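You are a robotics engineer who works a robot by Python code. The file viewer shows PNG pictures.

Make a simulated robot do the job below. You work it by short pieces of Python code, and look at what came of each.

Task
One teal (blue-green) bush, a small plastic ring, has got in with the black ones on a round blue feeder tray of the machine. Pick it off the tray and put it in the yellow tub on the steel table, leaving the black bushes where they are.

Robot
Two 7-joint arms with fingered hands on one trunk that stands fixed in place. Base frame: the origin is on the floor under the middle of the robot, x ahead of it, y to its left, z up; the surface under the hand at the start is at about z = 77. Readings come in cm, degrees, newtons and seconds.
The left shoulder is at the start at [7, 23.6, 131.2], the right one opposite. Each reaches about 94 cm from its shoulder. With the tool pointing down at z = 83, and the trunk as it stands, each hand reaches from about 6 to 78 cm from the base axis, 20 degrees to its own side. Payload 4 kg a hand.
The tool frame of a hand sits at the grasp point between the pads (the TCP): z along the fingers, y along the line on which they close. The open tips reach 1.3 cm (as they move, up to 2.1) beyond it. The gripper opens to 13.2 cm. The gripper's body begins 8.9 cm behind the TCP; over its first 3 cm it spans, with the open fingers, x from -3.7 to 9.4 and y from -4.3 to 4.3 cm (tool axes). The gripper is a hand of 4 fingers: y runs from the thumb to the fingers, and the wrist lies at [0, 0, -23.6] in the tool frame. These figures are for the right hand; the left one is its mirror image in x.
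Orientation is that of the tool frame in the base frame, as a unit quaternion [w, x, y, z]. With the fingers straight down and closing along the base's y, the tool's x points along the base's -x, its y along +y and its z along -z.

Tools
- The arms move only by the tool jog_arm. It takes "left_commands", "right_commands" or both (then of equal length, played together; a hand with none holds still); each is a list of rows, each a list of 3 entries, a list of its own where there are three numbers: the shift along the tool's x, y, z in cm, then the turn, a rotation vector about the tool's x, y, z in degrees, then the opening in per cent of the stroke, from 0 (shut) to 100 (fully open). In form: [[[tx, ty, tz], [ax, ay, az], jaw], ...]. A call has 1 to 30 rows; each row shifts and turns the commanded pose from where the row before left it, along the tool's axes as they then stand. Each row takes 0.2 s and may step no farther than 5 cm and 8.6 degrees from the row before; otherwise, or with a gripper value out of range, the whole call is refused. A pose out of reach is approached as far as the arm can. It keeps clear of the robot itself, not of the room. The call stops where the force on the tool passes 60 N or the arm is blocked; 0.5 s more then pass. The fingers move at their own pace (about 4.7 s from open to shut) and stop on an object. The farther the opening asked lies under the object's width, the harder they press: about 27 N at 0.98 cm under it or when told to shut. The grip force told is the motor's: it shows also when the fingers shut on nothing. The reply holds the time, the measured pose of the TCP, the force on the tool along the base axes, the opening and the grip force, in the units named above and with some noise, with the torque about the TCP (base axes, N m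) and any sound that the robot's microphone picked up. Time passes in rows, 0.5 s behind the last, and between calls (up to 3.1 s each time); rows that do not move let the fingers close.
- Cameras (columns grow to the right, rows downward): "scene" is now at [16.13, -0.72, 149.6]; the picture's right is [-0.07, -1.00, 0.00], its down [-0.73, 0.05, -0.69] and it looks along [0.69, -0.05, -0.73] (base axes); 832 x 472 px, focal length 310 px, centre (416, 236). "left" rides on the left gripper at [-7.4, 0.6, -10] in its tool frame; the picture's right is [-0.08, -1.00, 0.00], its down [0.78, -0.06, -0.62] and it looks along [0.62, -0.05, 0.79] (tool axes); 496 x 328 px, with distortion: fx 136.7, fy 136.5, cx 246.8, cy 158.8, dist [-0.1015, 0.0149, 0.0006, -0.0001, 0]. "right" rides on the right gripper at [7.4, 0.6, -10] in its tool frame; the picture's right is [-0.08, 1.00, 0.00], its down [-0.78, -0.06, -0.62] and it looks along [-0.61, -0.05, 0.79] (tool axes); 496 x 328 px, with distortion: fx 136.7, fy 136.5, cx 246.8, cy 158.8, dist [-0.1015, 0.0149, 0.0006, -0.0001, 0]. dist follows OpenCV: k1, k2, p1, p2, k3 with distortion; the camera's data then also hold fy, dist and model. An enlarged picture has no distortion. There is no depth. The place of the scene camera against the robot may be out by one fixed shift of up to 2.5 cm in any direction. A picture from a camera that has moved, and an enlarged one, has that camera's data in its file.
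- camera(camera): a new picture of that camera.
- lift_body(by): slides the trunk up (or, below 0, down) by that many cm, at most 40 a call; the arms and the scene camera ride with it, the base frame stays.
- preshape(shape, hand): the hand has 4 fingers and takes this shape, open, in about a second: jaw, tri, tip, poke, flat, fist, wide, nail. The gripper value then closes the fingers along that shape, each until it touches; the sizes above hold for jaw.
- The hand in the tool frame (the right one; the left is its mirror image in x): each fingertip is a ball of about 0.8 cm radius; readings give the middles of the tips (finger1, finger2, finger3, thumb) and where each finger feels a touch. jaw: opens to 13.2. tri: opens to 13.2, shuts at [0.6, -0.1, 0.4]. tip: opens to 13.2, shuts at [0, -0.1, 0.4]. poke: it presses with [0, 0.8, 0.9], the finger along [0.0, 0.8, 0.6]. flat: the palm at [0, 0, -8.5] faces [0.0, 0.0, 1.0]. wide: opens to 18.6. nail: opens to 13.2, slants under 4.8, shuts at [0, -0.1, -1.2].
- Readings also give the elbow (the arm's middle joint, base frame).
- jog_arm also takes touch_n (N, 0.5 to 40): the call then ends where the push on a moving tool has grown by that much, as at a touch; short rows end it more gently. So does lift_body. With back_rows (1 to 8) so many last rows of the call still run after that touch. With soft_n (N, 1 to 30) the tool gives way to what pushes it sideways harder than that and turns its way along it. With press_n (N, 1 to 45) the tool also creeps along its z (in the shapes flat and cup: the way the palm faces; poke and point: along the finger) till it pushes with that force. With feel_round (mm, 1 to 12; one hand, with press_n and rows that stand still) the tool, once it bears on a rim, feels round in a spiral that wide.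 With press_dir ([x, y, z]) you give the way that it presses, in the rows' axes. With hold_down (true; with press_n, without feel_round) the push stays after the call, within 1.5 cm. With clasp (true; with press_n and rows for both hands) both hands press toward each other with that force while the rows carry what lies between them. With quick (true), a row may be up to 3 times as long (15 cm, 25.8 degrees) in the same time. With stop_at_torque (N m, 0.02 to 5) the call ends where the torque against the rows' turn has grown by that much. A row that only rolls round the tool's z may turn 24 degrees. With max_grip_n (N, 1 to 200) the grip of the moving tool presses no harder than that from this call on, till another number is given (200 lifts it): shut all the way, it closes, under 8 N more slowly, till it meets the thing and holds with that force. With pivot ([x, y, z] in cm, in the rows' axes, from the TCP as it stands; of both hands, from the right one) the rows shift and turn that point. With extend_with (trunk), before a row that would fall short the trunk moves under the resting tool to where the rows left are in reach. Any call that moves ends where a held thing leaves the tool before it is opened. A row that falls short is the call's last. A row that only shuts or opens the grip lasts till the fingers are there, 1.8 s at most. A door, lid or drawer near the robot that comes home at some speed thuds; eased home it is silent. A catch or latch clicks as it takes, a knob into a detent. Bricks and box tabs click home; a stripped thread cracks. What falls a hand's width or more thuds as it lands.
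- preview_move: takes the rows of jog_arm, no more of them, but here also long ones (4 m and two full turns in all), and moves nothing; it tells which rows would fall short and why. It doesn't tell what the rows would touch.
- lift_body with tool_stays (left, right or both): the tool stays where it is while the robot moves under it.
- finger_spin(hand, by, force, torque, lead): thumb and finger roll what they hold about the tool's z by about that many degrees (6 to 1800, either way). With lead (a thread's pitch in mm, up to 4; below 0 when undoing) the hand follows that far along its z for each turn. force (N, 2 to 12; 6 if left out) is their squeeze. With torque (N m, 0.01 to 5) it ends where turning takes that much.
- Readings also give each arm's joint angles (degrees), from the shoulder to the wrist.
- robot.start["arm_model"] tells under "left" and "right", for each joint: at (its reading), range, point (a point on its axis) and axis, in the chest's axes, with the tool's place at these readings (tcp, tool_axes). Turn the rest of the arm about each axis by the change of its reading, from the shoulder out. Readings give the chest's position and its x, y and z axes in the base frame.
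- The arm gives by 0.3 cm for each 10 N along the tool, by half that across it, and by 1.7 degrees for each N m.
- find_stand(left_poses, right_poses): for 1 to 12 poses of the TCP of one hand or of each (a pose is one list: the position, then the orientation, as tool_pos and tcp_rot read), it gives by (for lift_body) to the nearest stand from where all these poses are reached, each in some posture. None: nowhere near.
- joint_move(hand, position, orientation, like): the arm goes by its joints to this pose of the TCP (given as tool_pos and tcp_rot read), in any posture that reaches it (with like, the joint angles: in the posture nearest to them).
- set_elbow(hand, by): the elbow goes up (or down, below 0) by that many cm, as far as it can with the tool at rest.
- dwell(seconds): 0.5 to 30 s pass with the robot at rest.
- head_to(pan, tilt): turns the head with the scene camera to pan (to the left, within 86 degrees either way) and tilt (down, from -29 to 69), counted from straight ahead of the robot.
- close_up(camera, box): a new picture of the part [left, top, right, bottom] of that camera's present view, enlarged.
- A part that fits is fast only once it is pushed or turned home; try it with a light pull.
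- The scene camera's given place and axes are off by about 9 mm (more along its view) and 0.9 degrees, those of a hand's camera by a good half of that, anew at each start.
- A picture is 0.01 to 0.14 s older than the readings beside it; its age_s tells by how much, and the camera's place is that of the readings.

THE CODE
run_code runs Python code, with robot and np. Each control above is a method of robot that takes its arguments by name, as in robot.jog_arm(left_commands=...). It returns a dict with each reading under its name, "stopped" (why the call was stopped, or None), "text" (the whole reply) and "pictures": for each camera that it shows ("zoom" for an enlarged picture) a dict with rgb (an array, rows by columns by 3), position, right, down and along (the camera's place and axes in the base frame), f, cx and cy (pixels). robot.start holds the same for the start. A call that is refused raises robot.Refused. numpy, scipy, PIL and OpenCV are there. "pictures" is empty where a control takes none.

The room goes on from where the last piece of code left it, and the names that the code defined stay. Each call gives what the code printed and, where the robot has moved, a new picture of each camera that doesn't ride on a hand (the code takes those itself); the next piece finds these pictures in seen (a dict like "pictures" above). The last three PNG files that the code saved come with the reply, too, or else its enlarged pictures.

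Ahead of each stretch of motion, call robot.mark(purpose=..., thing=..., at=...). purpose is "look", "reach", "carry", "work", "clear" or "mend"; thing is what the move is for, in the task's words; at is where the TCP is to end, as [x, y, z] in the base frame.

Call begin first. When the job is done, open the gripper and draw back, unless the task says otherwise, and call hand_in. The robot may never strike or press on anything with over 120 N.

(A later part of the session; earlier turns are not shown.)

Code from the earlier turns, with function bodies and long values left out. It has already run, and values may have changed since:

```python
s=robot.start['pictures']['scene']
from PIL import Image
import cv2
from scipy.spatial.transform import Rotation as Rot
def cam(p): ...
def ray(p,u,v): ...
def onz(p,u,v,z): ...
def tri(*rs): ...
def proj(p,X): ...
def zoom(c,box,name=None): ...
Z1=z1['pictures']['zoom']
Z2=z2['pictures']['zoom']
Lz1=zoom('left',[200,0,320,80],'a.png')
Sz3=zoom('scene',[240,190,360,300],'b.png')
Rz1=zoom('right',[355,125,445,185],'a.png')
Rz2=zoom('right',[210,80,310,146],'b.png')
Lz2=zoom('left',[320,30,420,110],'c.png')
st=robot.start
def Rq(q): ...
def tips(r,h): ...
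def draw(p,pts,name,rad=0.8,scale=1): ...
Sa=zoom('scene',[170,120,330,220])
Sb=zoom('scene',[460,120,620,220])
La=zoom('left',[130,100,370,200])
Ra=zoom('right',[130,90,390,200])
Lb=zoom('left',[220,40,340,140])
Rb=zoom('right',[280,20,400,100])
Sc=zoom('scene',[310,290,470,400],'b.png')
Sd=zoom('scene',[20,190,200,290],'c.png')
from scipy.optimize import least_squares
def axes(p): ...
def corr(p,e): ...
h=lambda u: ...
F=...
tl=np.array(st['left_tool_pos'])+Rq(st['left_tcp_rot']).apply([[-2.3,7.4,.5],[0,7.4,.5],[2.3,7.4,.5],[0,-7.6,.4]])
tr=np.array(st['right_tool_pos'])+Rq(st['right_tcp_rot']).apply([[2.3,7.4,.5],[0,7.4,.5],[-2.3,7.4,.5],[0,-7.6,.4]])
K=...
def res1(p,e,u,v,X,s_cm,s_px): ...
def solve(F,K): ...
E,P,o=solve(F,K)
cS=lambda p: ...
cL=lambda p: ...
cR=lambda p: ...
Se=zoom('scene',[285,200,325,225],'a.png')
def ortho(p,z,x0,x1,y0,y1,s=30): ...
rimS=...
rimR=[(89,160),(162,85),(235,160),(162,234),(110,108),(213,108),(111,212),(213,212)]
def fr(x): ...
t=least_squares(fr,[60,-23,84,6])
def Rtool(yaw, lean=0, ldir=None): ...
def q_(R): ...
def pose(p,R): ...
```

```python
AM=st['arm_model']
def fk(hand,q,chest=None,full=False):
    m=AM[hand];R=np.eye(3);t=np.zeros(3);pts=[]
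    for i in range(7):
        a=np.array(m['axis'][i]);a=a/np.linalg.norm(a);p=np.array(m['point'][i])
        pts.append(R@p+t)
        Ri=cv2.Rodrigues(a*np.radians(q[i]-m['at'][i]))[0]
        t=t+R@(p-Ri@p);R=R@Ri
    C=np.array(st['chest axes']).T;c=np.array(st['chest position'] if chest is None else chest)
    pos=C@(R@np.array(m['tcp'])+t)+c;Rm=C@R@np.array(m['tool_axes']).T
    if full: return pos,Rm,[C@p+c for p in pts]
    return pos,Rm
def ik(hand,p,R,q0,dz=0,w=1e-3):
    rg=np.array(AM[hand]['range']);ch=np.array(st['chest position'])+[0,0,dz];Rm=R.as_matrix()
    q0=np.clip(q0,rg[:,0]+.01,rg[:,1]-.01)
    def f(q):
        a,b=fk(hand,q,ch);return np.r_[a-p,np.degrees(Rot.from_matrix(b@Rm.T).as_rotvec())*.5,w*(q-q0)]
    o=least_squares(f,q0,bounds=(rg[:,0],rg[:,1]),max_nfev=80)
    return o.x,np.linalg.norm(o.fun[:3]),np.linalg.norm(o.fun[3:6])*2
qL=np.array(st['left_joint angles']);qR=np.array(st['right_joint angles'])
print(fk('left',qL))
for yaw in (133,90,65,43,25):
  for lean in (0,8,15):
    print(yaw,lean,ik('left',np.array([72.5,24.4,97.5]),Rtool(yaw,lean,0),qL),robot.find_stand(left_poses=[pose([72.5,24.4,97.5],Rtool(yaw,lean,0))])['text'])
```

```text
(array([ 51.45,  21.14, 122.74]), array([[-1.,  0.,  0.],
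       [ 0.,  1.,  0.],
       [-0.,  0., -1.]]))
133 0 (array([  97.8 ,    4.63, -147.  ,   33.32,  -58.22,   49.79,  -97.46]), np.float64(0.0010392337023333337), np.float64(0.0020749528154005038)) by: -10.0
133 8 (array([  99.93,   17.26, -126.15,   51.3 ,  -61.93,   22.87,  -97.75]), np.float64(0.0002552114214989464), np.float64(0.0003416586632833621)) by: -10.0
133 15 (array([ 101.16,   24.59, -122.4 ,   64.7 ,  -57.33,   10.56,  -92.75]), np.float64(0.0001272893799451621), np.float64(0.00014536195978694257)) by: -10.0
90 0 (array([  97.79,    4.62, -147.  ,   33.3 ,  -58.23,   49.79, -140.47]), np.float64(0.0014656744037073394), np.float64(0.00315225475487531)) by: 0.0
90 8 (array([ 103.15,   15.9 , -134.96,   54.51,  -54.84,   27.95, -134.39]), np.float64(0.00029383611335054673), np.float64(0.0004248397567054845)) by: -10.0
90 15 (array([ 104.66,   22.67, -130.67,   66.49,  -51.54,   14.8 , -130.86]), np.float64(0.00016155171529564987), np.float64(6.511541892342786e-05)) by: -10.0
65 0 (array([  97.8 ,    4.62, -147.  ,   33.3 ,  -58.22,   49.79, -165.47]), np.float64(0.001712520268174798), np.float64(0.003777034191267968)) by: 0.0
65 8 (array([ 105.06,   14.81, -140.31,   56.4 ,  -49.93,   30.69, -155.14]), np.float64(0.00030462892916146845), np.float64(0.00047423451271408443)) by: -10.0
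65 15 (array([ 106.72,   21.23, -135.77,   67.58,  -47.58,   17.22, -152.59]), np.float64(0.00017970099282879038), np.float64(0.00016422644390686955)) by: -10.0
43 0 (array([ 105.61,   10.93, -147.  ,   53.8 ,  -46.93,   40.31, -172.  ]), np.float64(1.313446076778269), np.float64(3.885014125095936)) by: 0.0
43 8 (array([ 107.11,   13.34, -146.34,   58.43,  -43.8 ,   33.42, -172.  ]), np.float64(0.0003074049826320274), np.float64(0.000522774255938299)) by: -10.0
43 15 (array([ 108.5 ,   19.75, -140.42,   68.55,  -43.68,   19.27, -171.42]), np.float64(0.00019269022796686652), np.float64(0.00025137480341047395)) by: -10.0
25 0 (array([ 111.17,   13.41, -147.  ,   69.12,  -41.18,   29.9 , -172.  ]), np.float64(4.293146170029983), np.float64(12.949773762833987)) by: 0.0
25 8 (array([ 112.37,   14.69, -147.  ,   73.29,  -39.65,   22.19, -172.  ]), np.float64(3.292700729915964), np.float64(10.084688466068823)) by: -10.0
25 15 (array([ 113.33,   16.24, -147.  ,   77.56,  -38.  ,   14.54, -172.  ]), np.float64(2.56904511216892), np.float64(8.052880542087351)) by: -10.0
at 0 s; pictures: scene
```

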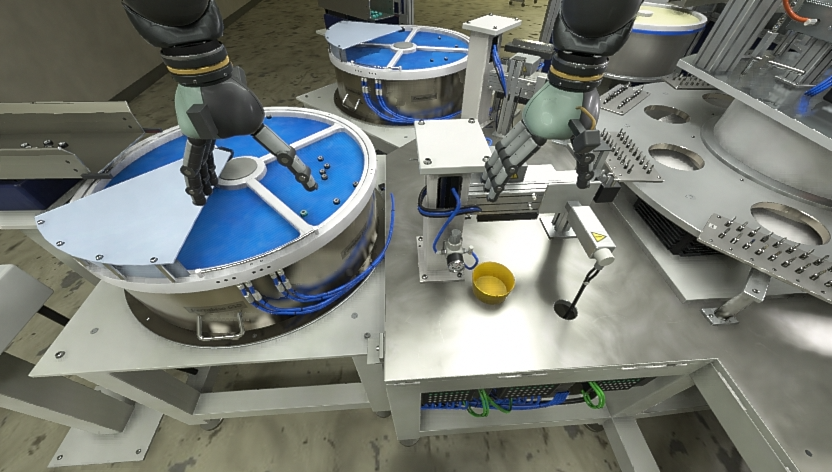

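```python
robot.mark(purpose='reach',thing='teal bush',at=[72.5,24.4,97.9])
r=robot.preshape(shape='nail',hand='left');print(r['text'])
Sg=zoom('scene',[140,60,360,230]);draw(cS(Sg),tips(r,'left'),'a.png')
L1=robot.camera(camera='left')['pictures']['left'];draw(cL(L1),tips(r,'left'),'b.png',scale=2)
Rc=zoom('right',[380,150,496,328]);draw(cR(Rc),tips(r,'left'),'c.png',scale=2)
```

```text
t: 0.9
left_tool_pos: [51.89, 21.22, 122.47]
left_tcp_rot: [-0.001, 0.0, 1.0, -0.001]
left_wrist_force: [0.2, -1.1, 0.1]
left_wrist_torque: [-0.02, 0.0, 0.04]
left_width: 13.2
left_grip_force: 0.2
left_shape: nail
left_fingertips: [[-2.29, 9.95, -0.96], [-0.03, 7.35, 0.49], [2.37, 9.97, -1.05], [-0.11, -7.59, 0.31]]
left_joint angles: [137.8, 32.4, -119.7, 98.9, -83.8, 38.2, -122.1]
left_elbow: [28.71, 39.99, 152.86]
right_tool_pos: [52.0, -20.86, 120.75]
right_tcp_rot: [-0.002, 0.0, 1.0, 0.002]
right_wrist_force: [0.5, 0.0, 0.1]
right_wrist_torque: [0.0, -0.01, 0.01]
right_width: 13.21
right_grip_force: 0.0
right_shape: jaw
right_fingertips: [[2.3, 7.34, 0.54], [-0.04, 7.42, 0.44], [-2.37, 7.39, 0.49], [0.06, -7.49, 0.37]]
right_joint angles: [-45.4, 146.4, 62.6, 100.2, -83.8, 35.3, 59.6]
right_elbow: [29.66, -40.54, 151.31]
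trunk travel left (down, up): [-79.1, 14.9]
chest position: [0.51, 0.06, 131.19]
chest axes: [[1.0, 0.0001, -0.0036], [-0.0001, 1.0, 0.0], [0.0036, 0.0, 1.0]]
head pan, tilt: [-3.9, 46.4]
at 1 s; pictures: scene, a.png, b.png, c.png
```

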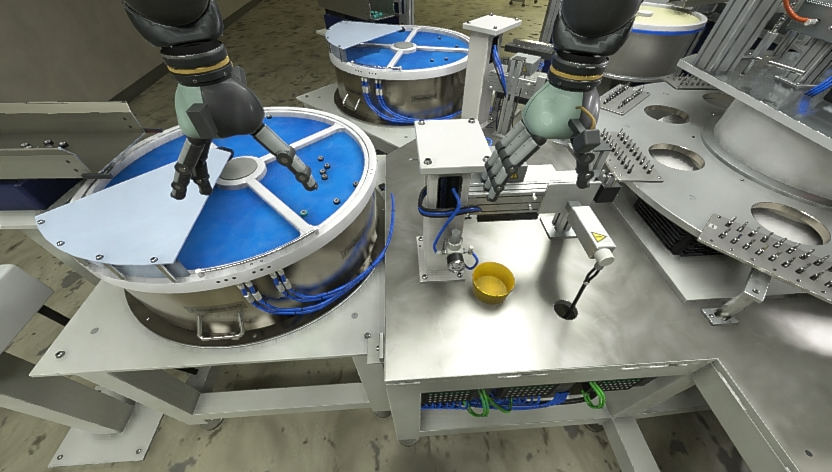

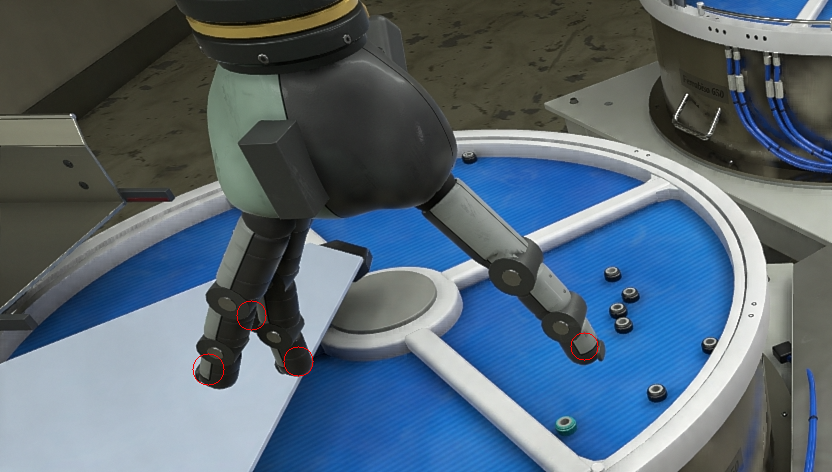

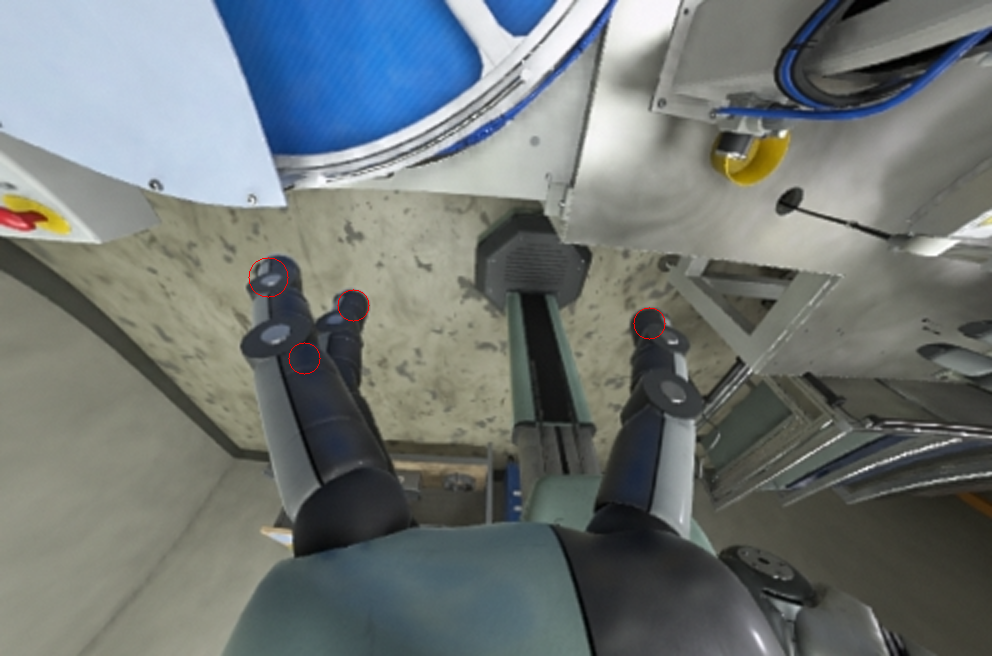

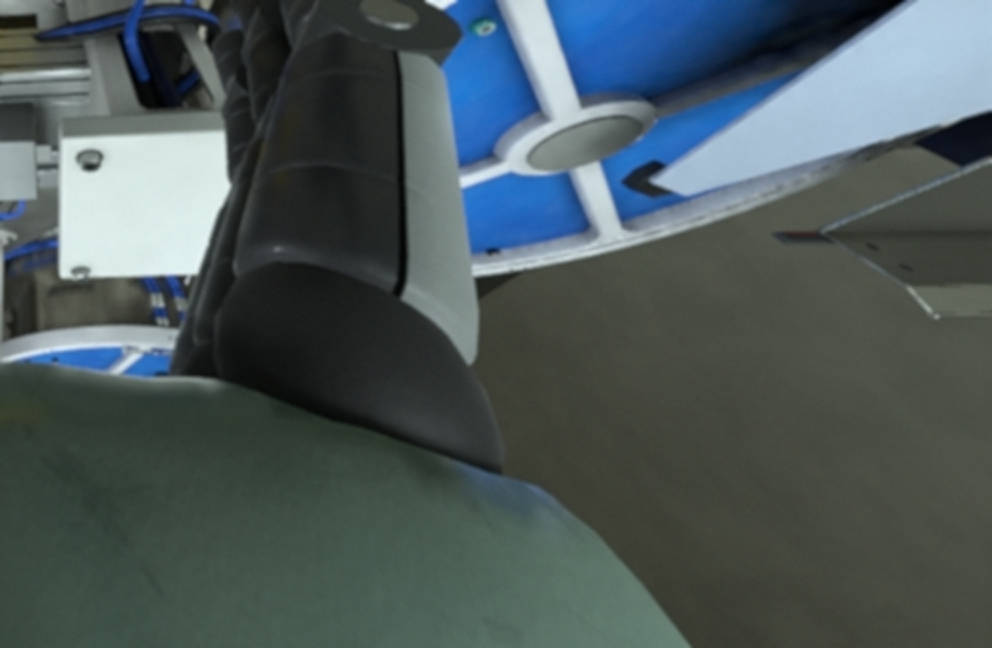

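```python
rng=np.random.default_rng(0);rg=np.array(AM['left']['range'])
def enum(p,R,dz=0,n=40):
    out=[]
    for i in range(n):
        q,e1,e2=ik('left',np.array(p,float),R,rng.uniform(rg[:,0],rg[:,1]),dz)
        if e1<0.05 and e2<0.2: out.append(q)
    out.sort(key=lambda q:q[2])
    for q in out: print(np.round(q),fk('left',q,np.array(st['chest position'])+[0,0,dz],True)[2][3])
    return out
a=enum([72.5,24.4,97.5],Rtool(30),n=70)
print();b=enum([72.5,24.4,103],Rtool(30),n=50)
```

```text
[  98.    5. -147.   33.  -58.   50.  160.] [ 41.85  24.69 133.32]
[  98.    5. -147.   33.  -58.   50.  160.] [ 41.85  24.7  133.34]
[  98.    5. -147.   33.  -58.   50.  160.] [ 41.85  24.69 133.33]
[  98.    5. -147.   33.  -58.   50.  160.] [ 41.85  24.69 133.33]
[  98.    5. -147.   33.  -58.   50.  160.] [ 41.85  24.7  133.34]
[  97.    4. -146.   31.  -60.   50.  157.] [ 41.89  24.4  132.82]
[  96.    4. -145.   29.  -62.   49.  155.] [ 41.91  24.07 132.33]
[  92.    1. -145.   19.  -68.   52.  148.] [ 41.88  22.18 129.97]
[  96.    4. -145.   28.  -63.   49.  154.] [ 41.92  23.94 132.14]
[  95.    3. -144.   27.  -64.   50.  153.] [ 41.93  23.63 131.73]
[  95.    3. -144.   26.  -64.   50.  153.] [ 41.93  23.57 131.65]
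[  93.    2. -144.   22.  -67.   50.  150.] [ 41.92  22.82 130.73]
[  94.    2. -144.   24.  -66.   50.  151.] [ 41.93  23.11 131.09]
[ 82.   7. -14.   2. -68. -74.  92.] [ 41.71  27.08 129.34]
[ 82.   7. -14.   2. -68. -74.  92.] [ 41.71  27.08 129.34]
[  63.   -0.  -14.   37.   53. -105.  -16.] [ 39.27  22.56 117.9 ]
[  67.   -3.  -11.   28.   63. -100.  -26.] [ 40.16  21.33 120.47]
[  58.    1.  -11.   46.   36. -107.   -0.] [ 38.18  23.6  115.49]
[  58.    1.  -11.   46.   36. -107.    0.] [ 38.16  23.62 115.44]
[  56.    1.   -8.   49.   26. -107.    9.] [ 37.72  23.86 114.6 ]
[  56.    1.   -7.   50.   23. -107.   11.] [ 37.64  23.89 114.45]
[  56.    1.   -5.   51.   18. -107.   15.] [ 37.48  23.94 114.18]
[  55.    1.   -3.   51.   10. -107.   21.] [ 37.33  23.97 113.91]
[  55.    1.   -1.   52.    5. -107.   26.] [ 37.28  23.97 113.81]
[  55.    0.    6.   51.  -16. -107.   42.] [ 37.45  23.99 114.11]
[  56.    0.    8.   50.  -22. -107.   47.] [ 37.61  24.04 114.4 ]
[  67.    4.   12.   28.  -63. -100.   84.] [ 40.11  26.71 120.55]
[  67.    4.   12.   29.  -62. -101.   84.] [ 40.03  26.58 120.26]
[  60.    1.   14.   41.  -46. -106.   68.] [ 38.73  24.83 116.68]
[ 82.  -6.  14.   2.  68. -74. -33.] [ 41.78  20.97 129.34]
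[ 82.  -6.  14.   2.  68. -74. -33.] [ 41.78  20.97 129.34]
[ 93.  -0. 144.  22.  67.  51. -91.] [ 41.89  25.27 130.7 ]
[ 92.   1. 145.  20.  68.  51. -90.] [ 41.85  25.71 130.17]
[ 92.   1. 145.  18.  68.  52. -89.] [ 41.82  25.99 129.83]
[  98.   -3.  147.   34.   58.   50. -101.] [ 41.86  23.32 133.42]
[  98.   -3.  147.   34.   58.   50. -101.] [ 41.86  23.33 133.41]
[  98.   -3.  147.   34.   58.   50. -101.] [ 41.86  23.33 133.4 ]

[  98.    0. -147.   21.  -73.   55.  145.] [ 41.84  22.17 133.26]
[ 102.    4. -147.   33.  -65.   53.  155.] [ 41.59  24.27 136.05]
[  98.    0. -147.   21.  -72.   55.  145.] [ 41.84  22.18 133.28]
[  70.    0.  -22.   31.   66. -113.  -26.] [ 40.68  22.65 122.03]
[  74.   -2.  -19.   23.   71. -109.  -33.] [ 41.16  21.38 124.25]
[  60.    3.  -12.   51.   30. -113.    6.] [ 38.76  24.54 116.72]
[  60.    3.  -11.   51.   29. -113.    6.] [ 38.73  24.54 116.66]
[ 86.   7.  -6.   2. -73. -83.  96.] [ 41.69  27.67 131.8 ]
[  59.    2.   -6.   54.   16. -113.   17.] [ 38.39  24.36 115.91]
[  59.    2.   -5.   54.   13. -113.   19.] [ 38.33  24.29 115.79]
[  58.    1.   -3.   54.    9. -113.   23.] [ 38.28  24.2  115.69]
[  58.    1.   -1.   55.    3. -113.   27.] [ 38.24  24.05 115.61]
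[  58.    1.   -1.   55.    2. -113.   27.] [ 38.24  24.04 115.61]
[ 86.  -6.   7.   2.  73. -83. -37.] [ 41.78  20.37 131.8 ]
[  59.   -1.    8.   53.  -20. -113.   45.] [ 38.47  23.53 116.08]
[  61.   -2.   15.   49.  -36. -114.   58.] [ 39.01  23.44 117.24]
[  71.    2.   22.   29.  -67. -112.   87.] [ 40.78  25.69 122.56]
[101.  -2. 146.  29.  68.  53. -92.] [ 41.7   24.4  135.15]
[101.  -2. 146.  29.  68.  53. -92.] [ 41.7   24.43 135.11]
[ 99.   0. 146.  23.  71.  54. -88.] [ 41.78  25.38 133.89]
[102.  -3. 147.  32.  65.  53. -96.] [ 41.6   23.79 136.04]
[ 98.   1. 147.  21.  73.  56. -87.] [ 41.8   25.93 133.2 ]
[103.  -3. 147.  33.  64.  53. -97.] [ 41.56  23.65 136.26]
[103.  -3. 147.  33.  64.  53. -97.] [ 41.56  23.64 136.27]
at 1 s; pictures: none, as the robot has not moved
```

```python
def jpath(q0,q1,dz=0,n=11):
    for t in np.linspace(0,1,n):
        p,R,pts=fk('left',q0+(np.array(q1)-q0)*t,np.array(st['chest position'])+[0,0,dz],True);print(round(t,1),p,'z',R[:,2],'y',R[:,1],'el',pts[3])
qa=ik('left',np.array([72.,24.4,103.5]),Rtool(30),np.array([59,1,0,55,0,-113,28.]))[0];print(qa);jpath(qL,qa)
qb=ik('left',np.array([72.,24.4,103.5]),Rtool(30),np.array([102,4,-143,33,-65,53,150.]))[0];print(qb);jpath(qL,qb)
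for yaw,lean,ld in [(-40,30,-40),(-40,35,-40),(-30,35,-30),(-30,40,-30),(-35,45,-35)]:
  for dz in (0,-10,-20):
    print(yaw,lean,ld,dz,[(np.round(x[0]),round(x[1],2)) for x in (ik('left',np.array([60.,-23.3,79]),Rtool(yaw,lean,ld),q,dz) for q in (qa,qb))])
```

```text
[  57.52    0.68    0.1    56.8     0.68 -114.33   28.78]
0.0 [ 51.45  21.14 122.74] z [ 0.  0. -1.] y [0. 1. 0.] el [ 28.87  39.96 152.97]
0.1 [ 59.49  12.11 124.35] z [ 0.28 -0.13 -0.95] y [-0.08  0.98 -0.16] el [ 32.07  38.   150.8 ]
0.2 [ 65.67   2.4  128.81] z [ 0.5  -0.33 -0.8 ] y [-0.16  0.87 -0.46] el [ 34.91  36.09 148.08]
0.3 [ 70.26  -5.13 135.73] z [ 0.67 -0.49 -0.56] y [-0.25  0.57 -0.79] el [ 37.32  34.27 144.88]
0.4 [ 74.3   -8.06 143.42] z [ 0.79 -0.53 -0.3 ] y [-0.32  0.06 -0.95] el [ 39.23  32.54 141.27]
0.5 [ 78.68  -5.42 149.07] z [ 0.9  -0.42 -0.11] y [-0.33 -0.52 -0.79] el [ 40.61  30.91 137.32]
0.6 [ 83.23   1.84 149.75] z [ 0.98 -0.19 -0.08] y [-0.2  -0.93 -0.32] el [ 41.4   29.38 133.1 ]
0.7 [ 86.49  11.19 143.8 ] z [ 0.97  0.06 -0.25] y [ 0.12 -0.96  0.24] el [ 41.57  27.95 128.69]
0.8 [ 86.36  19.49 131.89] z [ 0.8   0.22 -0.56] y [ 0.56 -0.6   0.57] el [ 41.08  26.59 124.17]
0.9 [ 81.42  24.2  117.06] z [ 0.46  0.2  -0.87] y [ 0.88 -0.02  0.47] el [ 39.91  25.28 119.64]
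1.0 [ 72.   24.4 103.5] z [ 0. -0. -1.] y [ 0.87  0.5  -0.  ] el [ 38.04  24.   115.21]
[ 102.95    5.18 -143.09   33.75  -68.21   49.62  152.33]
0.0 [ 51.45  21.14 122.74] z [ 0.  0. -1.] y [0. 1. 0.] el [ 28.87  39.96 152.97]
0.1 [ 53.83  21.   120.91] z [-0.03 -0.02 -1.  ] y [-0.52  0.86 -0.  ] el [ 30.74  38.53 152.02]
0.2 [ 56.19  21.06 118.93] z [-0.06 -0.04 -1.  ] y [-0.88  0.47  0.04] el [ 32.52  37.08 150.88]
0.3 [ 58.51  21.31 116.85] z [-0.08 -0.05 -1.  ] y [-1.   -0.05  0.08] el [ 34.19  35.6  149.56]
0.4 [ 60.75  21.7  114.71] z [-0.09 -0.06 -0.99] y [-0.83 -0.55  0.1 ] el [ 35.73  34.1  148.08]
0.5 [ 62.9   22.2  112.58] z [-0.09 -0.06 -0.99] y [-0.43 -0.9   0.09] el [ 37.12  32.58 146.44]
0.6 [ 64.94  22.76 110.49] z [-0.08 -0.05 -1.  ] y [ 0.07 -1.    0.05] el [ 38.36  31.05 144.66]
0.7 [ 66.87  23.32 108.51] z [-0.07 -0.04 -1.  ] y [ 0.56 -0.83 -0.  ] el [ 39.43  29.51 142.77]
0.8 [ 68.69  23.82 106.66] z [-0.05 -0.03 -1.  ] y [ 0.89 -0.45 -0.03] el [ 40.31  27.96 140.78]
0.9 [ 70.4   24.2  104.98] z [-0.03 -0.02 -1.  ] y [ 1.    0.03 -0.03] el [ 41.    26.41 138.7 ]
1.0 [ 72.   24.4 103.5] z [-0. -0. -1.] y [ 0.87  0.5  -0.  ] el [ 41.5   24.85 136.57]
-40 30 -40 0 [(array([ 32., -21., -41.,  48.,  -7., -55.,  13.]), np.float64(0.0)), (array([  75.,  -23., -130.,   44.,  -32.,   -5.,  127.]), np.float64(0.0))]
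-40 30 -40 -10 [(array([ 32., -20., -39.,  65., -13., -71.,  18.]), np.float64(0.0)), (array([  95.,  -22., -134.,   62.,  -31.,   -1.,  145.]), np.float64(0.0))]
-40 30 -40 -20 [(array([ 38., -23., -31.,  71., -36., -83.,  36.]), np.float64(0.0)), (array([ 107.,  -18., -125.,   71.,  -38.,    3.,  147.]), np.float64(0.0))]
-40 35 -40 0 [(array([ 29., -18., -43.,  53.,  -5., -51.,  13.]), np.float64(0.0)), (array([  78.,  -23., -139.,   51.,  -23.,   -9.,  137.]), np.float64(0.0))]
-40 35 -40 -10 [(array([ 30., -17., -41.,  69., -12., -67.,  18.]), np.float64(0.0)), (array([  95.,  -20., -134.,   67.,  -28.,   -8.,  146.]), np.float64(0.0))]
-40 35 -40 -20 [(array([ 32., -21., -35.,  78., -17., -80.,  19.]), np.float64(0.0)), (array([ 107.,  -16., -126.,   76.,  -34.,   -5.,  148.]), np.float64(0.0))]
-30 35 -30 0 [(array([ 30., -19., -50.,  52.,   3., -53.,  22.]), np.float64(0.0)), (array([  74.,  -23., -129.,   47.,  -32.,  -17.,  137.]), np.float64(0.0))]
-30 35 -30 -10 [(array([ 32., -16., -49.,  68.,  -2., -69.,  26.]), np.float64(0.0)), (array([  94.,  -23., -132.,   65.,  -36.,  -12.,  155.]), np.float64(0.0))]
-30 35 -30 -20 [(array([ 35., -19., -44.,  77.,  -8., -82.,  28.]), np.float64(0.0)), (array([ 107.,  -20., -125.,   74.,  -41.,   -7.,  160.]), np.float64(0.0))]
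-30 40 -30 0 [(array([ 28., -16., -53.,  55.,   7., -48.,  22.]), np.float64(0.0)), (array([  76.,  -23., -135.,   52.,  -26.,  -21.,  143.]), np.float64(0.0))]
-30 40 -30 -10 [(array([ 31., -13., -53.,  72.,   1., -64.,  27.]), np.float64(0.0)), (array([  95.,  -23., -135.,   69.,  -32.,  -18.,  158.]), np.float64(0.0))]
-30 40 -30 -20 [(array([ 34., -15., -48.,  81.,  -5., -78.,  29.]), np.float64(0.0)), (array([ 107.,  -19., -126.,   78.,  -39.,  -14.,  161.]), np.float64(0.0))]
-35 45 -35 0 [(array([ 25., -14., -52.,  58.,   5., -42.,  17.]), np.float64(0.0)), (array([  78.,  -23., -144.,   57.,  -16.,  -24.,  145.]), np.float64(0.0))]
-35 45 -35 -10 [(array([ 28., -11., -52.,  75.,  -0., -58.,  22.]), np.float64(0.0)), (array([  95.,  -20., -137.,   74.,  -23.,  -24.,  153.]), np.float64(0.0))]
-35 45 -35 -20 [(array([ 31., -13., -47.,  85.,  -7., -71.,  25.]), np.float64(0.0)), (array([ 105.,  -15., -126.,   83.,  -32.,  -22.,  154.]), np.float64(0.0))]
at 1 s; pictures: none, as the robot has not moved
```

```python
def cur(r): return np.array(r['left_tool_pos'],float),Rq(r['left_tcp_rot'])
def rows_from(p,R,way):
    out=[]
    for p1,R1,j in way:
        out.append([[float(a) for a in R.inv().apply(np.array(p1)-p)],[float(a) for a in np.degrees((R.inv()*R1).as_rotvec())],float(j)]);p,R=np.array(p1),R1
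    return out
def ease(n,a=0.25):
    t=(np.arange(n)+.5)/n;v=np.minimum(1,np.minimum(t,1-t)/a);return np.cumsum(v)/v.sum()
p0,_=cur(r);R0_=Rtool(90);H=np.array([72.3,24.4,103.0]);jaw=3.0/13.2*100
way=[(p0+(H-p0)*t,Rtool(90+298*t),jaw) for t in ease(28)]
rows=rows_from(p0,R0_,way)
for w in rows: w[1][0]=w[1][1]=0.0
print(rows[14])
print(robot.preview_move(left_commands=rows+[[[0,0,5.5],[0,0,0],jaw]])['text'])
w2=[way[i] for i in (6,10,14,18,22,27)]+[([72.5,24.4,97.5],Rtool(28),jaw),([72,24.4,104],Rtool(28),jaw),([58,12,106],Rtool(0,20,-10),jaw),([52,-8,100],Rtool(-30,30,-35),jaw),([57,-23,90],Rtool(-40,35,-40),jaw),([60,-23.5,79],Rtool(-40,35,-40),jaw)]
print(robot.preview_move(left_commands=rows_from(p0,R0_,w2))['text'])
```

```text
[[0.7550935013864811, -0.6303675773879479, 0.9271428571428544], [0.0, 0.0, -14.19047619047618], 22.72727272727273]
every row is in reach
left fingertips at the last pose, as now bent (base frame): [[82.1, 27.0, 98.6], [78.7, 27.8, 97.1], [79.9, 31.0, 98.6], [65.4, 20.7, 97.3]]
every row is in reach
left fingertips at the last pose, as now bent (base frame): [[64.2, -30.3, 85.7], [64.7, -27.7, 82.9], [67.1, -26.7, 85.7], [55.2, -19.7, 74.5]]
at 1 s; pictures: scene
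```

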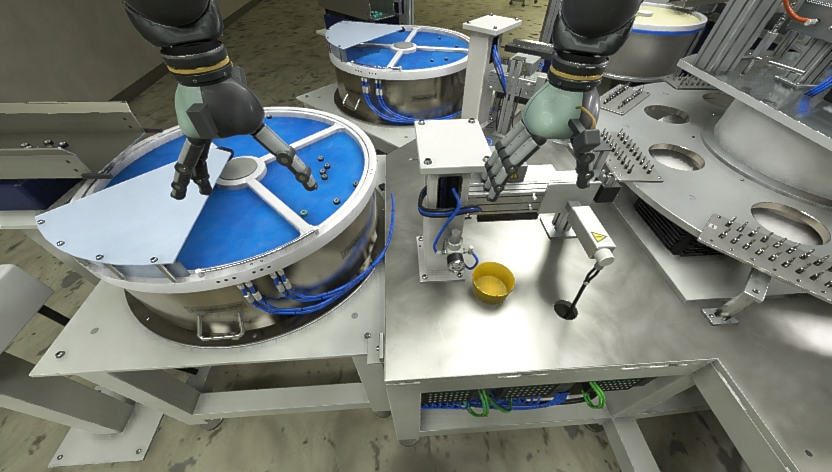

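```python
robot.mark(purpose='reach',thing='teal bush',at=[72.5,24.4,97.9])
try:
    r=robot.jog_arm(left_commands=rows)
except robot.Refused as e:
    print('refused',e);r=robot.jog_arm(left_commands=rows,quick=True)
print(r['text'])
L2=robot.camera(camera='left')['pictures']['left'];draw(cL(L2),list(tips(r,'left'))+[P['bush']],'a.png',scale=2)
Sh=zoom('scene',[240,140,380,230]);draw(cS(Sh),tips(r,'left'),'b.png')
```

```text
refused row 5 steps farther than a row can; nothing moved
t: 7.2
left_tool_pos: [72.58, 24.38, 103.06]
left_tcp_rot: [0.0, 0.515, 0.857, -0.002]
left_wrist_force: [0.2, 0.3, -1.1]
left_wrist_torque: [-0.01, 0.04, -0.01]
left_width: 2.97
left_grip_force: 0.1
left_shape: nail
left_fingertips: [[-2.36, 10.27, -1.22], [0.04, 2.39, -1.07], [2.36, 10.38, -1.21], [-0.01, -2.51, -1.16]]
left_joint angles: [100.0, 3.0, -141.9, 26.0, -73.4, 50.2, 144.0]
left_elbow: [41.68, 23.37, 134.69]
right_tool_pos: [52.0, -20.94, 120.74]
right_tcp_rot: [-0.002, 0.001, 1.0, 0.003]
right_wrist_force: [-1.0, 0.8, -0.1]
right_wrist_torque: [-0.02, 0.03, -0.01]
right_width: 13.21
right_grip_force: 0.0
right_shape: jaw
right_fingertips: [[2.3, 7.34, 0.54], [-0.04, 7.42, 0.44], [-2.37, 7.39, 0.49], [0.06, -7.49, 0.37]]
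right_joint angles: [-45.2, 146.3, 62.7, 100.4, -83.8, 35.4, 59.8]
right_elbow: [29.82, -40.68, 151.58]
left joints allow a turn about the tool's z of: [330.0, -30.0]
trunk travel left (down, up): [-79.1, 14.9]
chest position: [0.56, 0.0, 131.21]
chest axes: [[1.0, 0.0, -0.0044], [0.0, 1.0, 0.0005], [0.0044, -0.0005, 1.0]]
head pan, tilt: [-3.9, 46.4]
at 7 s; pictures: scene, a.png, b.png
```

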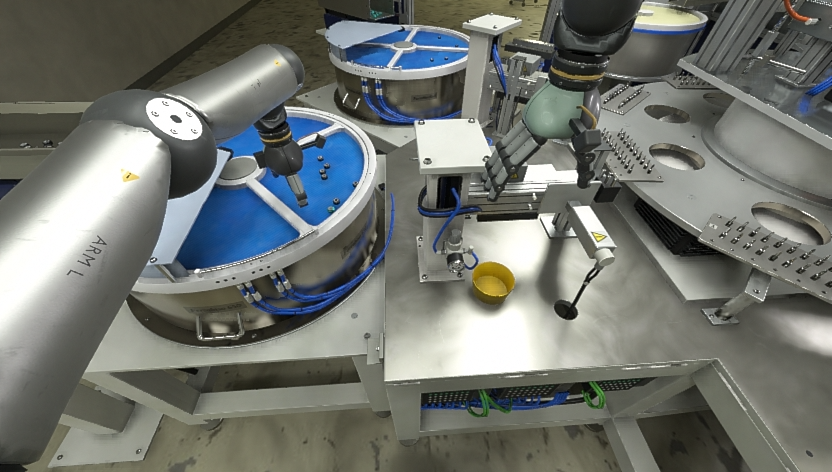

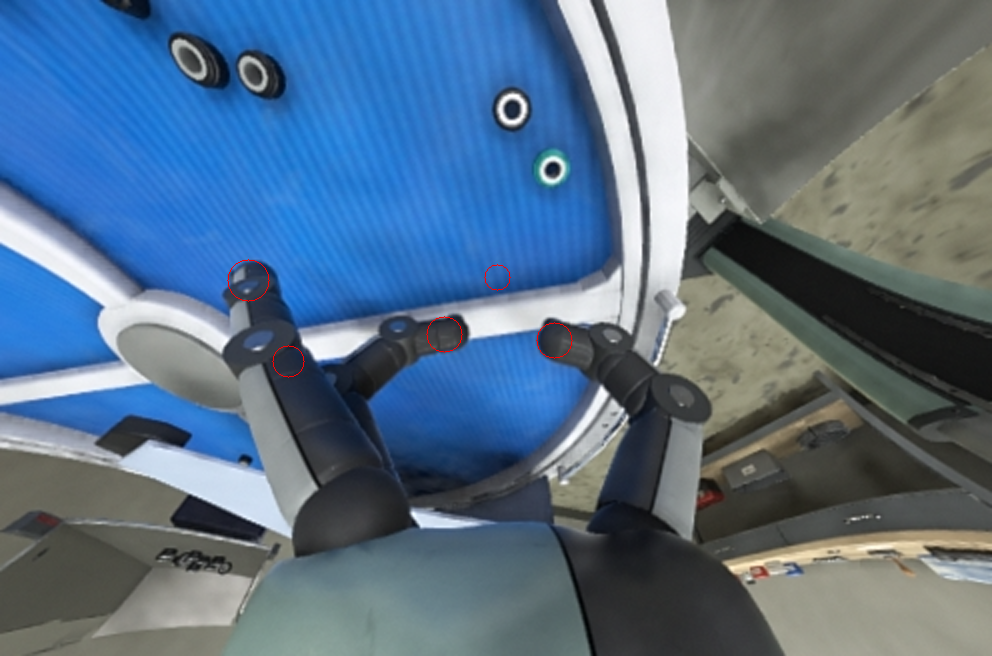

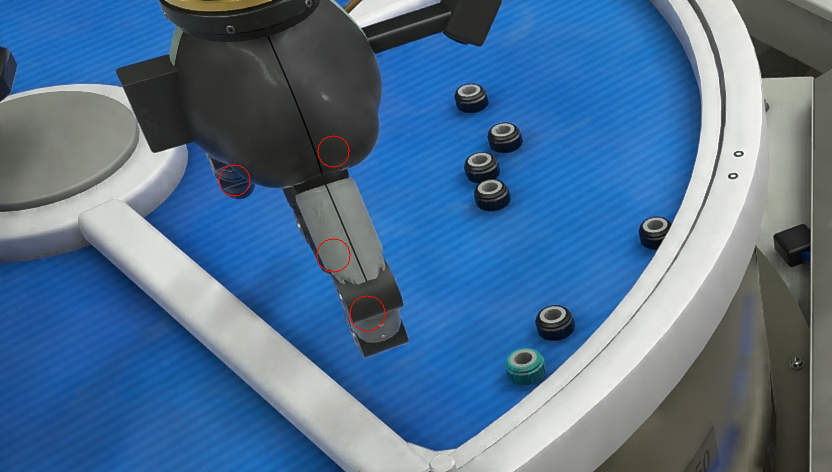

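```python
Si=zoom('scene',[305,175,365,225],'a.png')
Lc=zoom('left',[225,30,345,130]);draw(Lc,[],'b.png',scale=2)
Sj=zoom('scene',[270,135,390,245])
Image.fromarray(ortho(cS(Sj),98.6,60,96,6,40,24)).save('c.png')
print(cam(Lc))
print('teal',tri(ray(cS(Sh),524,359),ray(cL(L2),h(552),h(169))))
print('black',tri(ray(cS(Sh),553,315),ray(cL(L2),h(511),h(108))))
print('black2',tri(ray(cS(Sh),491,187),ray(cL(L2),h(253),h(73))))
print('black3',tri(ray(cS(Sh),480,160),ray(cL(L2),h(188),h(59))))
```

```text
{'position': array([ 76.44,  18.13, 113.13]), 'right': array([-0.84, -0.54,  0.  ]), 'down': array([-0.42,  0.67,  0.62]), 'along': array([-0.33,  0.52, -0.79]), 'f': 365.6, 'cx': 127.4, 'cy': 401.9, 'age_s': 0.101}
teal (array([73.44, 17.92, 98.47]), [np.float64(0.00015995587229453704), np.float64(0.00015995587230301832)])
black (array([76.57, 16.88, 98.49]), [np.float64(0.005022161915499603), np.float64(0.005022161915497901)])
black2 (array([87.  , 21.26, 98.75]), [np.float64(0.016282731660168293), np.float64(0.016282731660174746)])
black3 (array([89.57, 22.19, 98.71]), [np.float64(4.030906572865117e-05), np.float64(4.0309065726110545e-05)])
at 7 s; pictures: a.png, b.png, c.png
```

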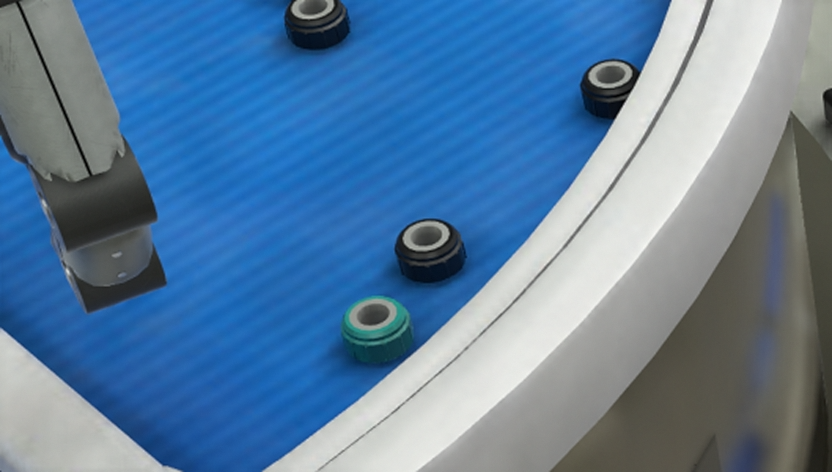

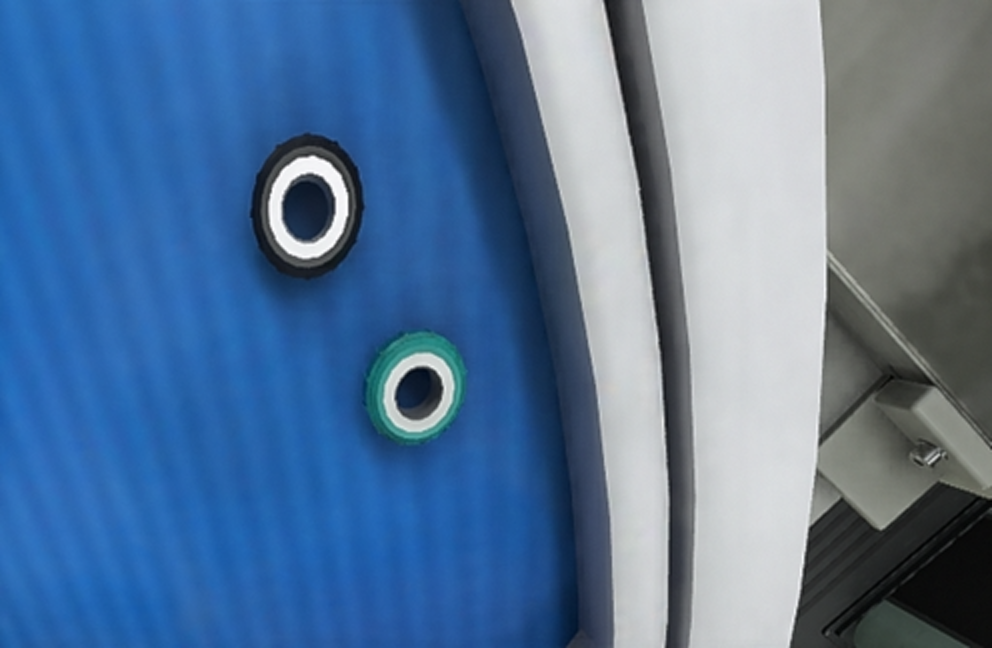

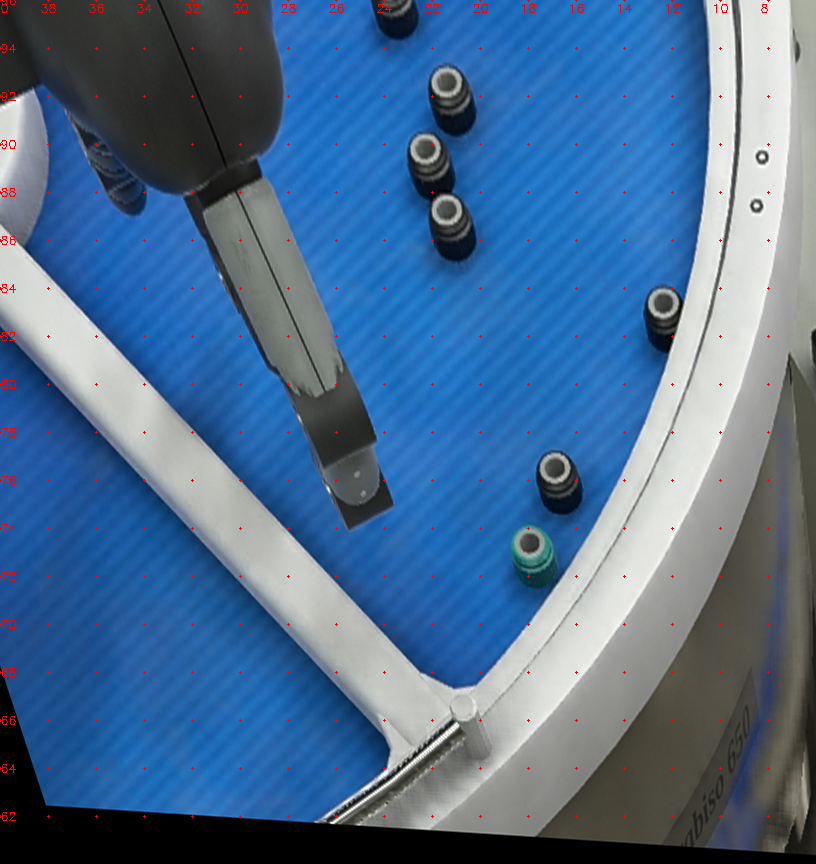

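```python
Ld=zoom('left',[170,20,380,160])
Image.fromarray(ortho(cL(Ld),97.5,64,86,8,30,44)).save('a.png')
Le=zoom('left',[160,120,370,240])
# side view of the fingers in the tool's x=0 plane
def side(p,r,x=0,s=60,y0=-8,y1=12,z0=-9,z1=3):
    pp,R=cur(r);ys=np.arange(y1,y0,-1/s);zs=np.arange(z0,z1,1/s);Y,Z=np.meshgrid(ys,zs)
    d=pp+np.stack([np.full_like(Y,x),Y,Z],-1)@R.as_matrix().T-p['position']
    w=d@p['along'];u=p['cx']+p['f']*(d@p['right'])/w;v=p['cy']+p['f']*(d@p['down'])/w
    im=cv2.remap(p['rgb'],u.astype('f4'),v.astype('f4'),cv2.INTER_CUBIC)
    for z in range(z0,z1+1):
        cv2.putText(im,str(z),(0,int((z-z0)*s)+4),0,.4,(255,0,0))
        for y in range(y0,y1+1): cv2.circle(im,(int((y1-y)*s),int((z-z0)*s)),1,(255,0,0),-1)
    for y in range(y0,y1+1): cv2.putText(im,str(y),(int((y1-y)*s)-6,12),0,.4,(255,0,0))
    return im
Image.fromarray(side(cL(Le),r,y1=8)).save('b.png')
Image.fromarray(np.hstack([ortho(cL(Ld),99.0,64,82,10,24,40),ortho(cS(Sj),99.0,64,82,10,24,40)])).save('c.png')
```

```text
at 7 s; pictures: a.png, b.png, c.png
```

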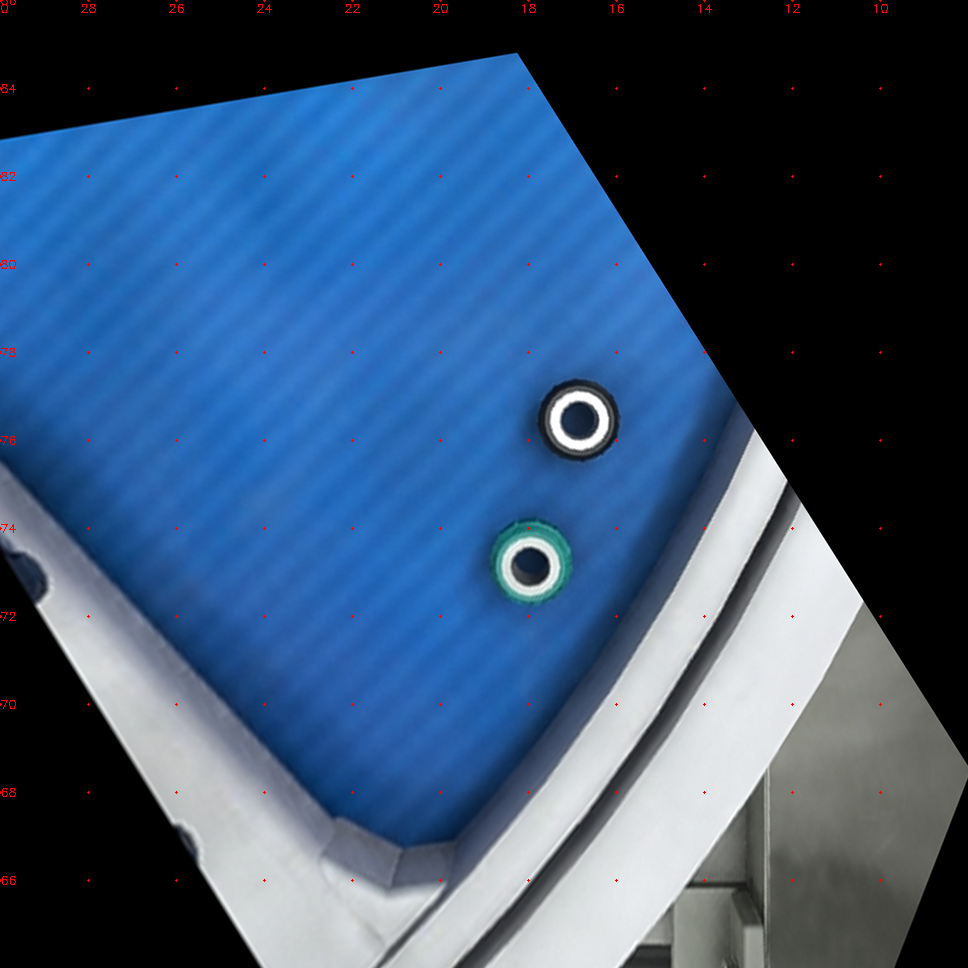

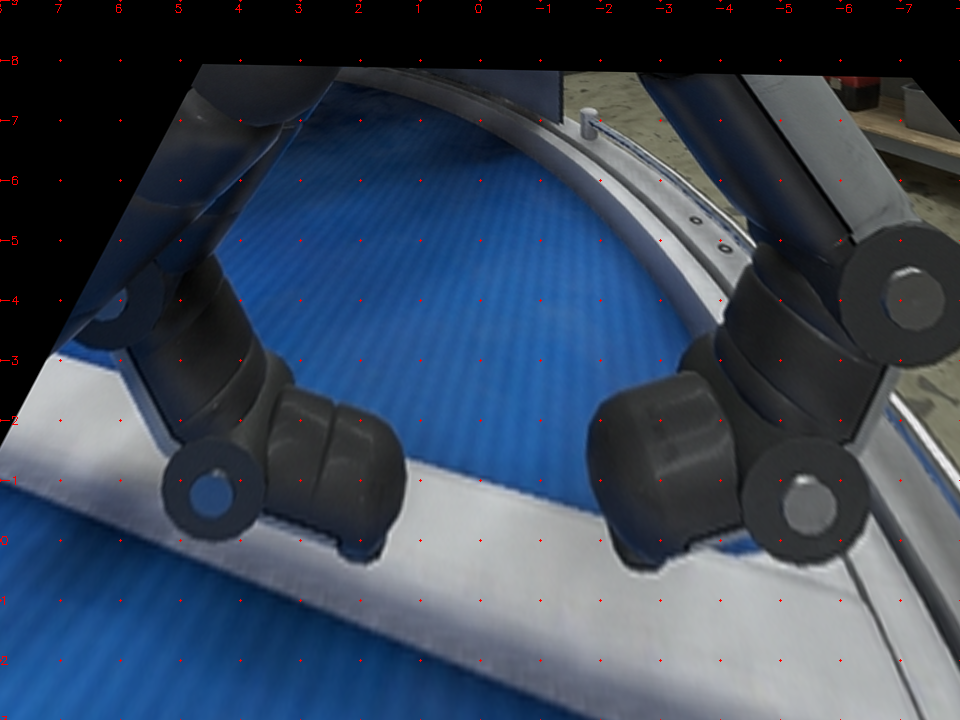

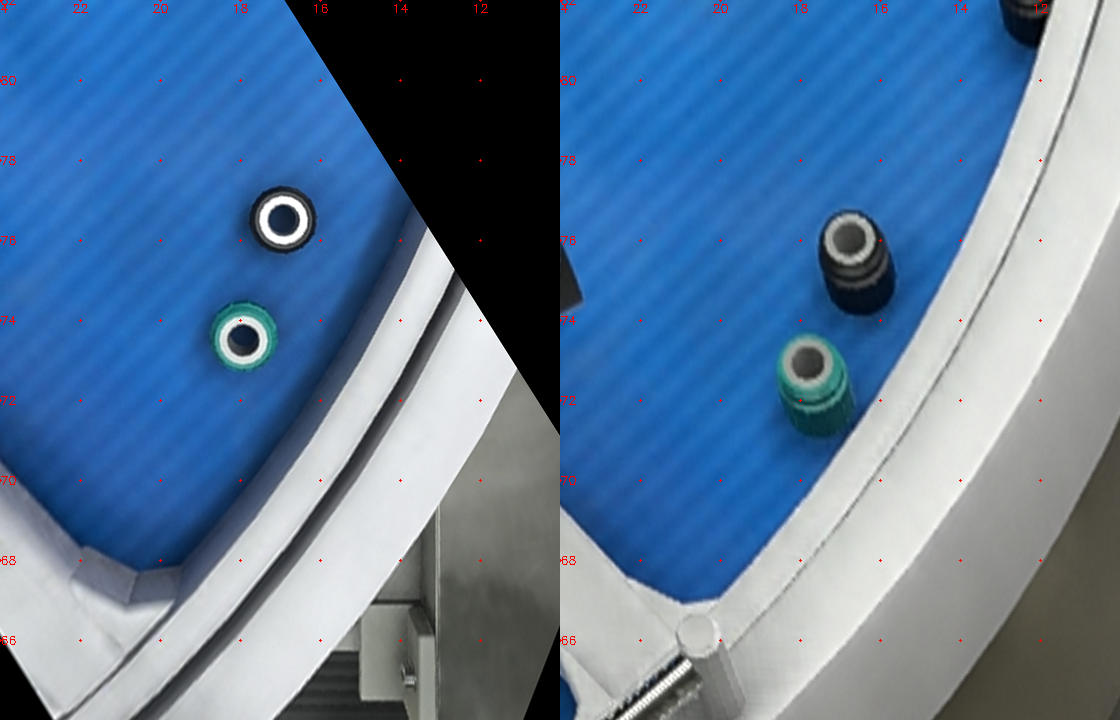

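```python
print('gusset L',tri(ray(cS(Sj),*proj(cS(Sj),[82-580/40,24-(628-560)/40,99])),ray(cL(Ld),*proj(cL(Ld),[82-583/40,24-72/40,99]))))
Sk=zoom('scene',[305,205,335,235],'a.png')
Lf=zoom('left',[285,115,355,170]);draw(Lf,[],'b.png',scale=2)
# bush profile overlay
Sl=zoom('scene',[318,200,342,214]);q=cS(Sl);im=Sl['rgb'].copy()
B=np.array([73.44,17.92,98.47])
for rad,dz,c in [(0.62,0,(255,0,0)),(0.9,-0.45,(255,255,0)),(0.9,-1.05,(255,0,255))]:
    for a in np.radians(np.arange(0,360,8)):
        u=proj(q,B+[rad*np.cos(a),rad*np.sin(a),dz]);cv2.circle(im,(int(u[0]),int(u[1])),1,c,-1)
Image.fromarray(im).save('c.png')
ql=np.array(r['left_joint angles'])
for lean,ld in [(0,0),(5,-61),(9,5),(12,10)]:
    R=Rtool(-61,lean,ld);print(lean,ld,ik('left',np.array([73.44,17.92,98.7]),R,ql)[0],R.apply([[-2.3,10.3,-1.2],[2.3,10.3,-1.2],[0,2,.5],[0,-2.1,.4]]).round(2).tolist())
```

```text
gusset L (array([67.44, 22.23, 99.04]), [np.float64(0.044749384841694696), np.float64(0.04474938484168135)])
0 0 [  95.6    -3.49 -147.     25.    -62.44   52.85   68.8 ] [[2.98, -10.12, 1.2], [7.01, -7.89, 1.2], [0.97, -1.75, -0.5], [-1.02, 1.84, -0.4]]
5 -61 [ 102.05    3.56 -147.     41.75  -47.17   49.09   82.52] [[2.91, -10.0, 2.09], [6.94, -7.77, 2.09], [0.99, -1.78, -0.32], [-1.0, 1.8, -0.58]]
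9 5 [ 107.39    5.49 -147.     55.85  -43.46   35.23   90.33] [[2.77, -10.14, 1.51], [6.74, -7.92, 2.17], [1.04, -1.74, -0.37], [-0.95, 1.84, -0.53]]
12 10 [ 108.99    6.27 -147.     60.57  -42.19   29.99   92.82] [[2.71, -10.17, 1.42], [6.64, -7.96, 2.32], [1.06, -1.73, -0.35], [-0.92, 1.85, -0.53]]
at 7 s; pictures: a.png, b.png, c.png
```

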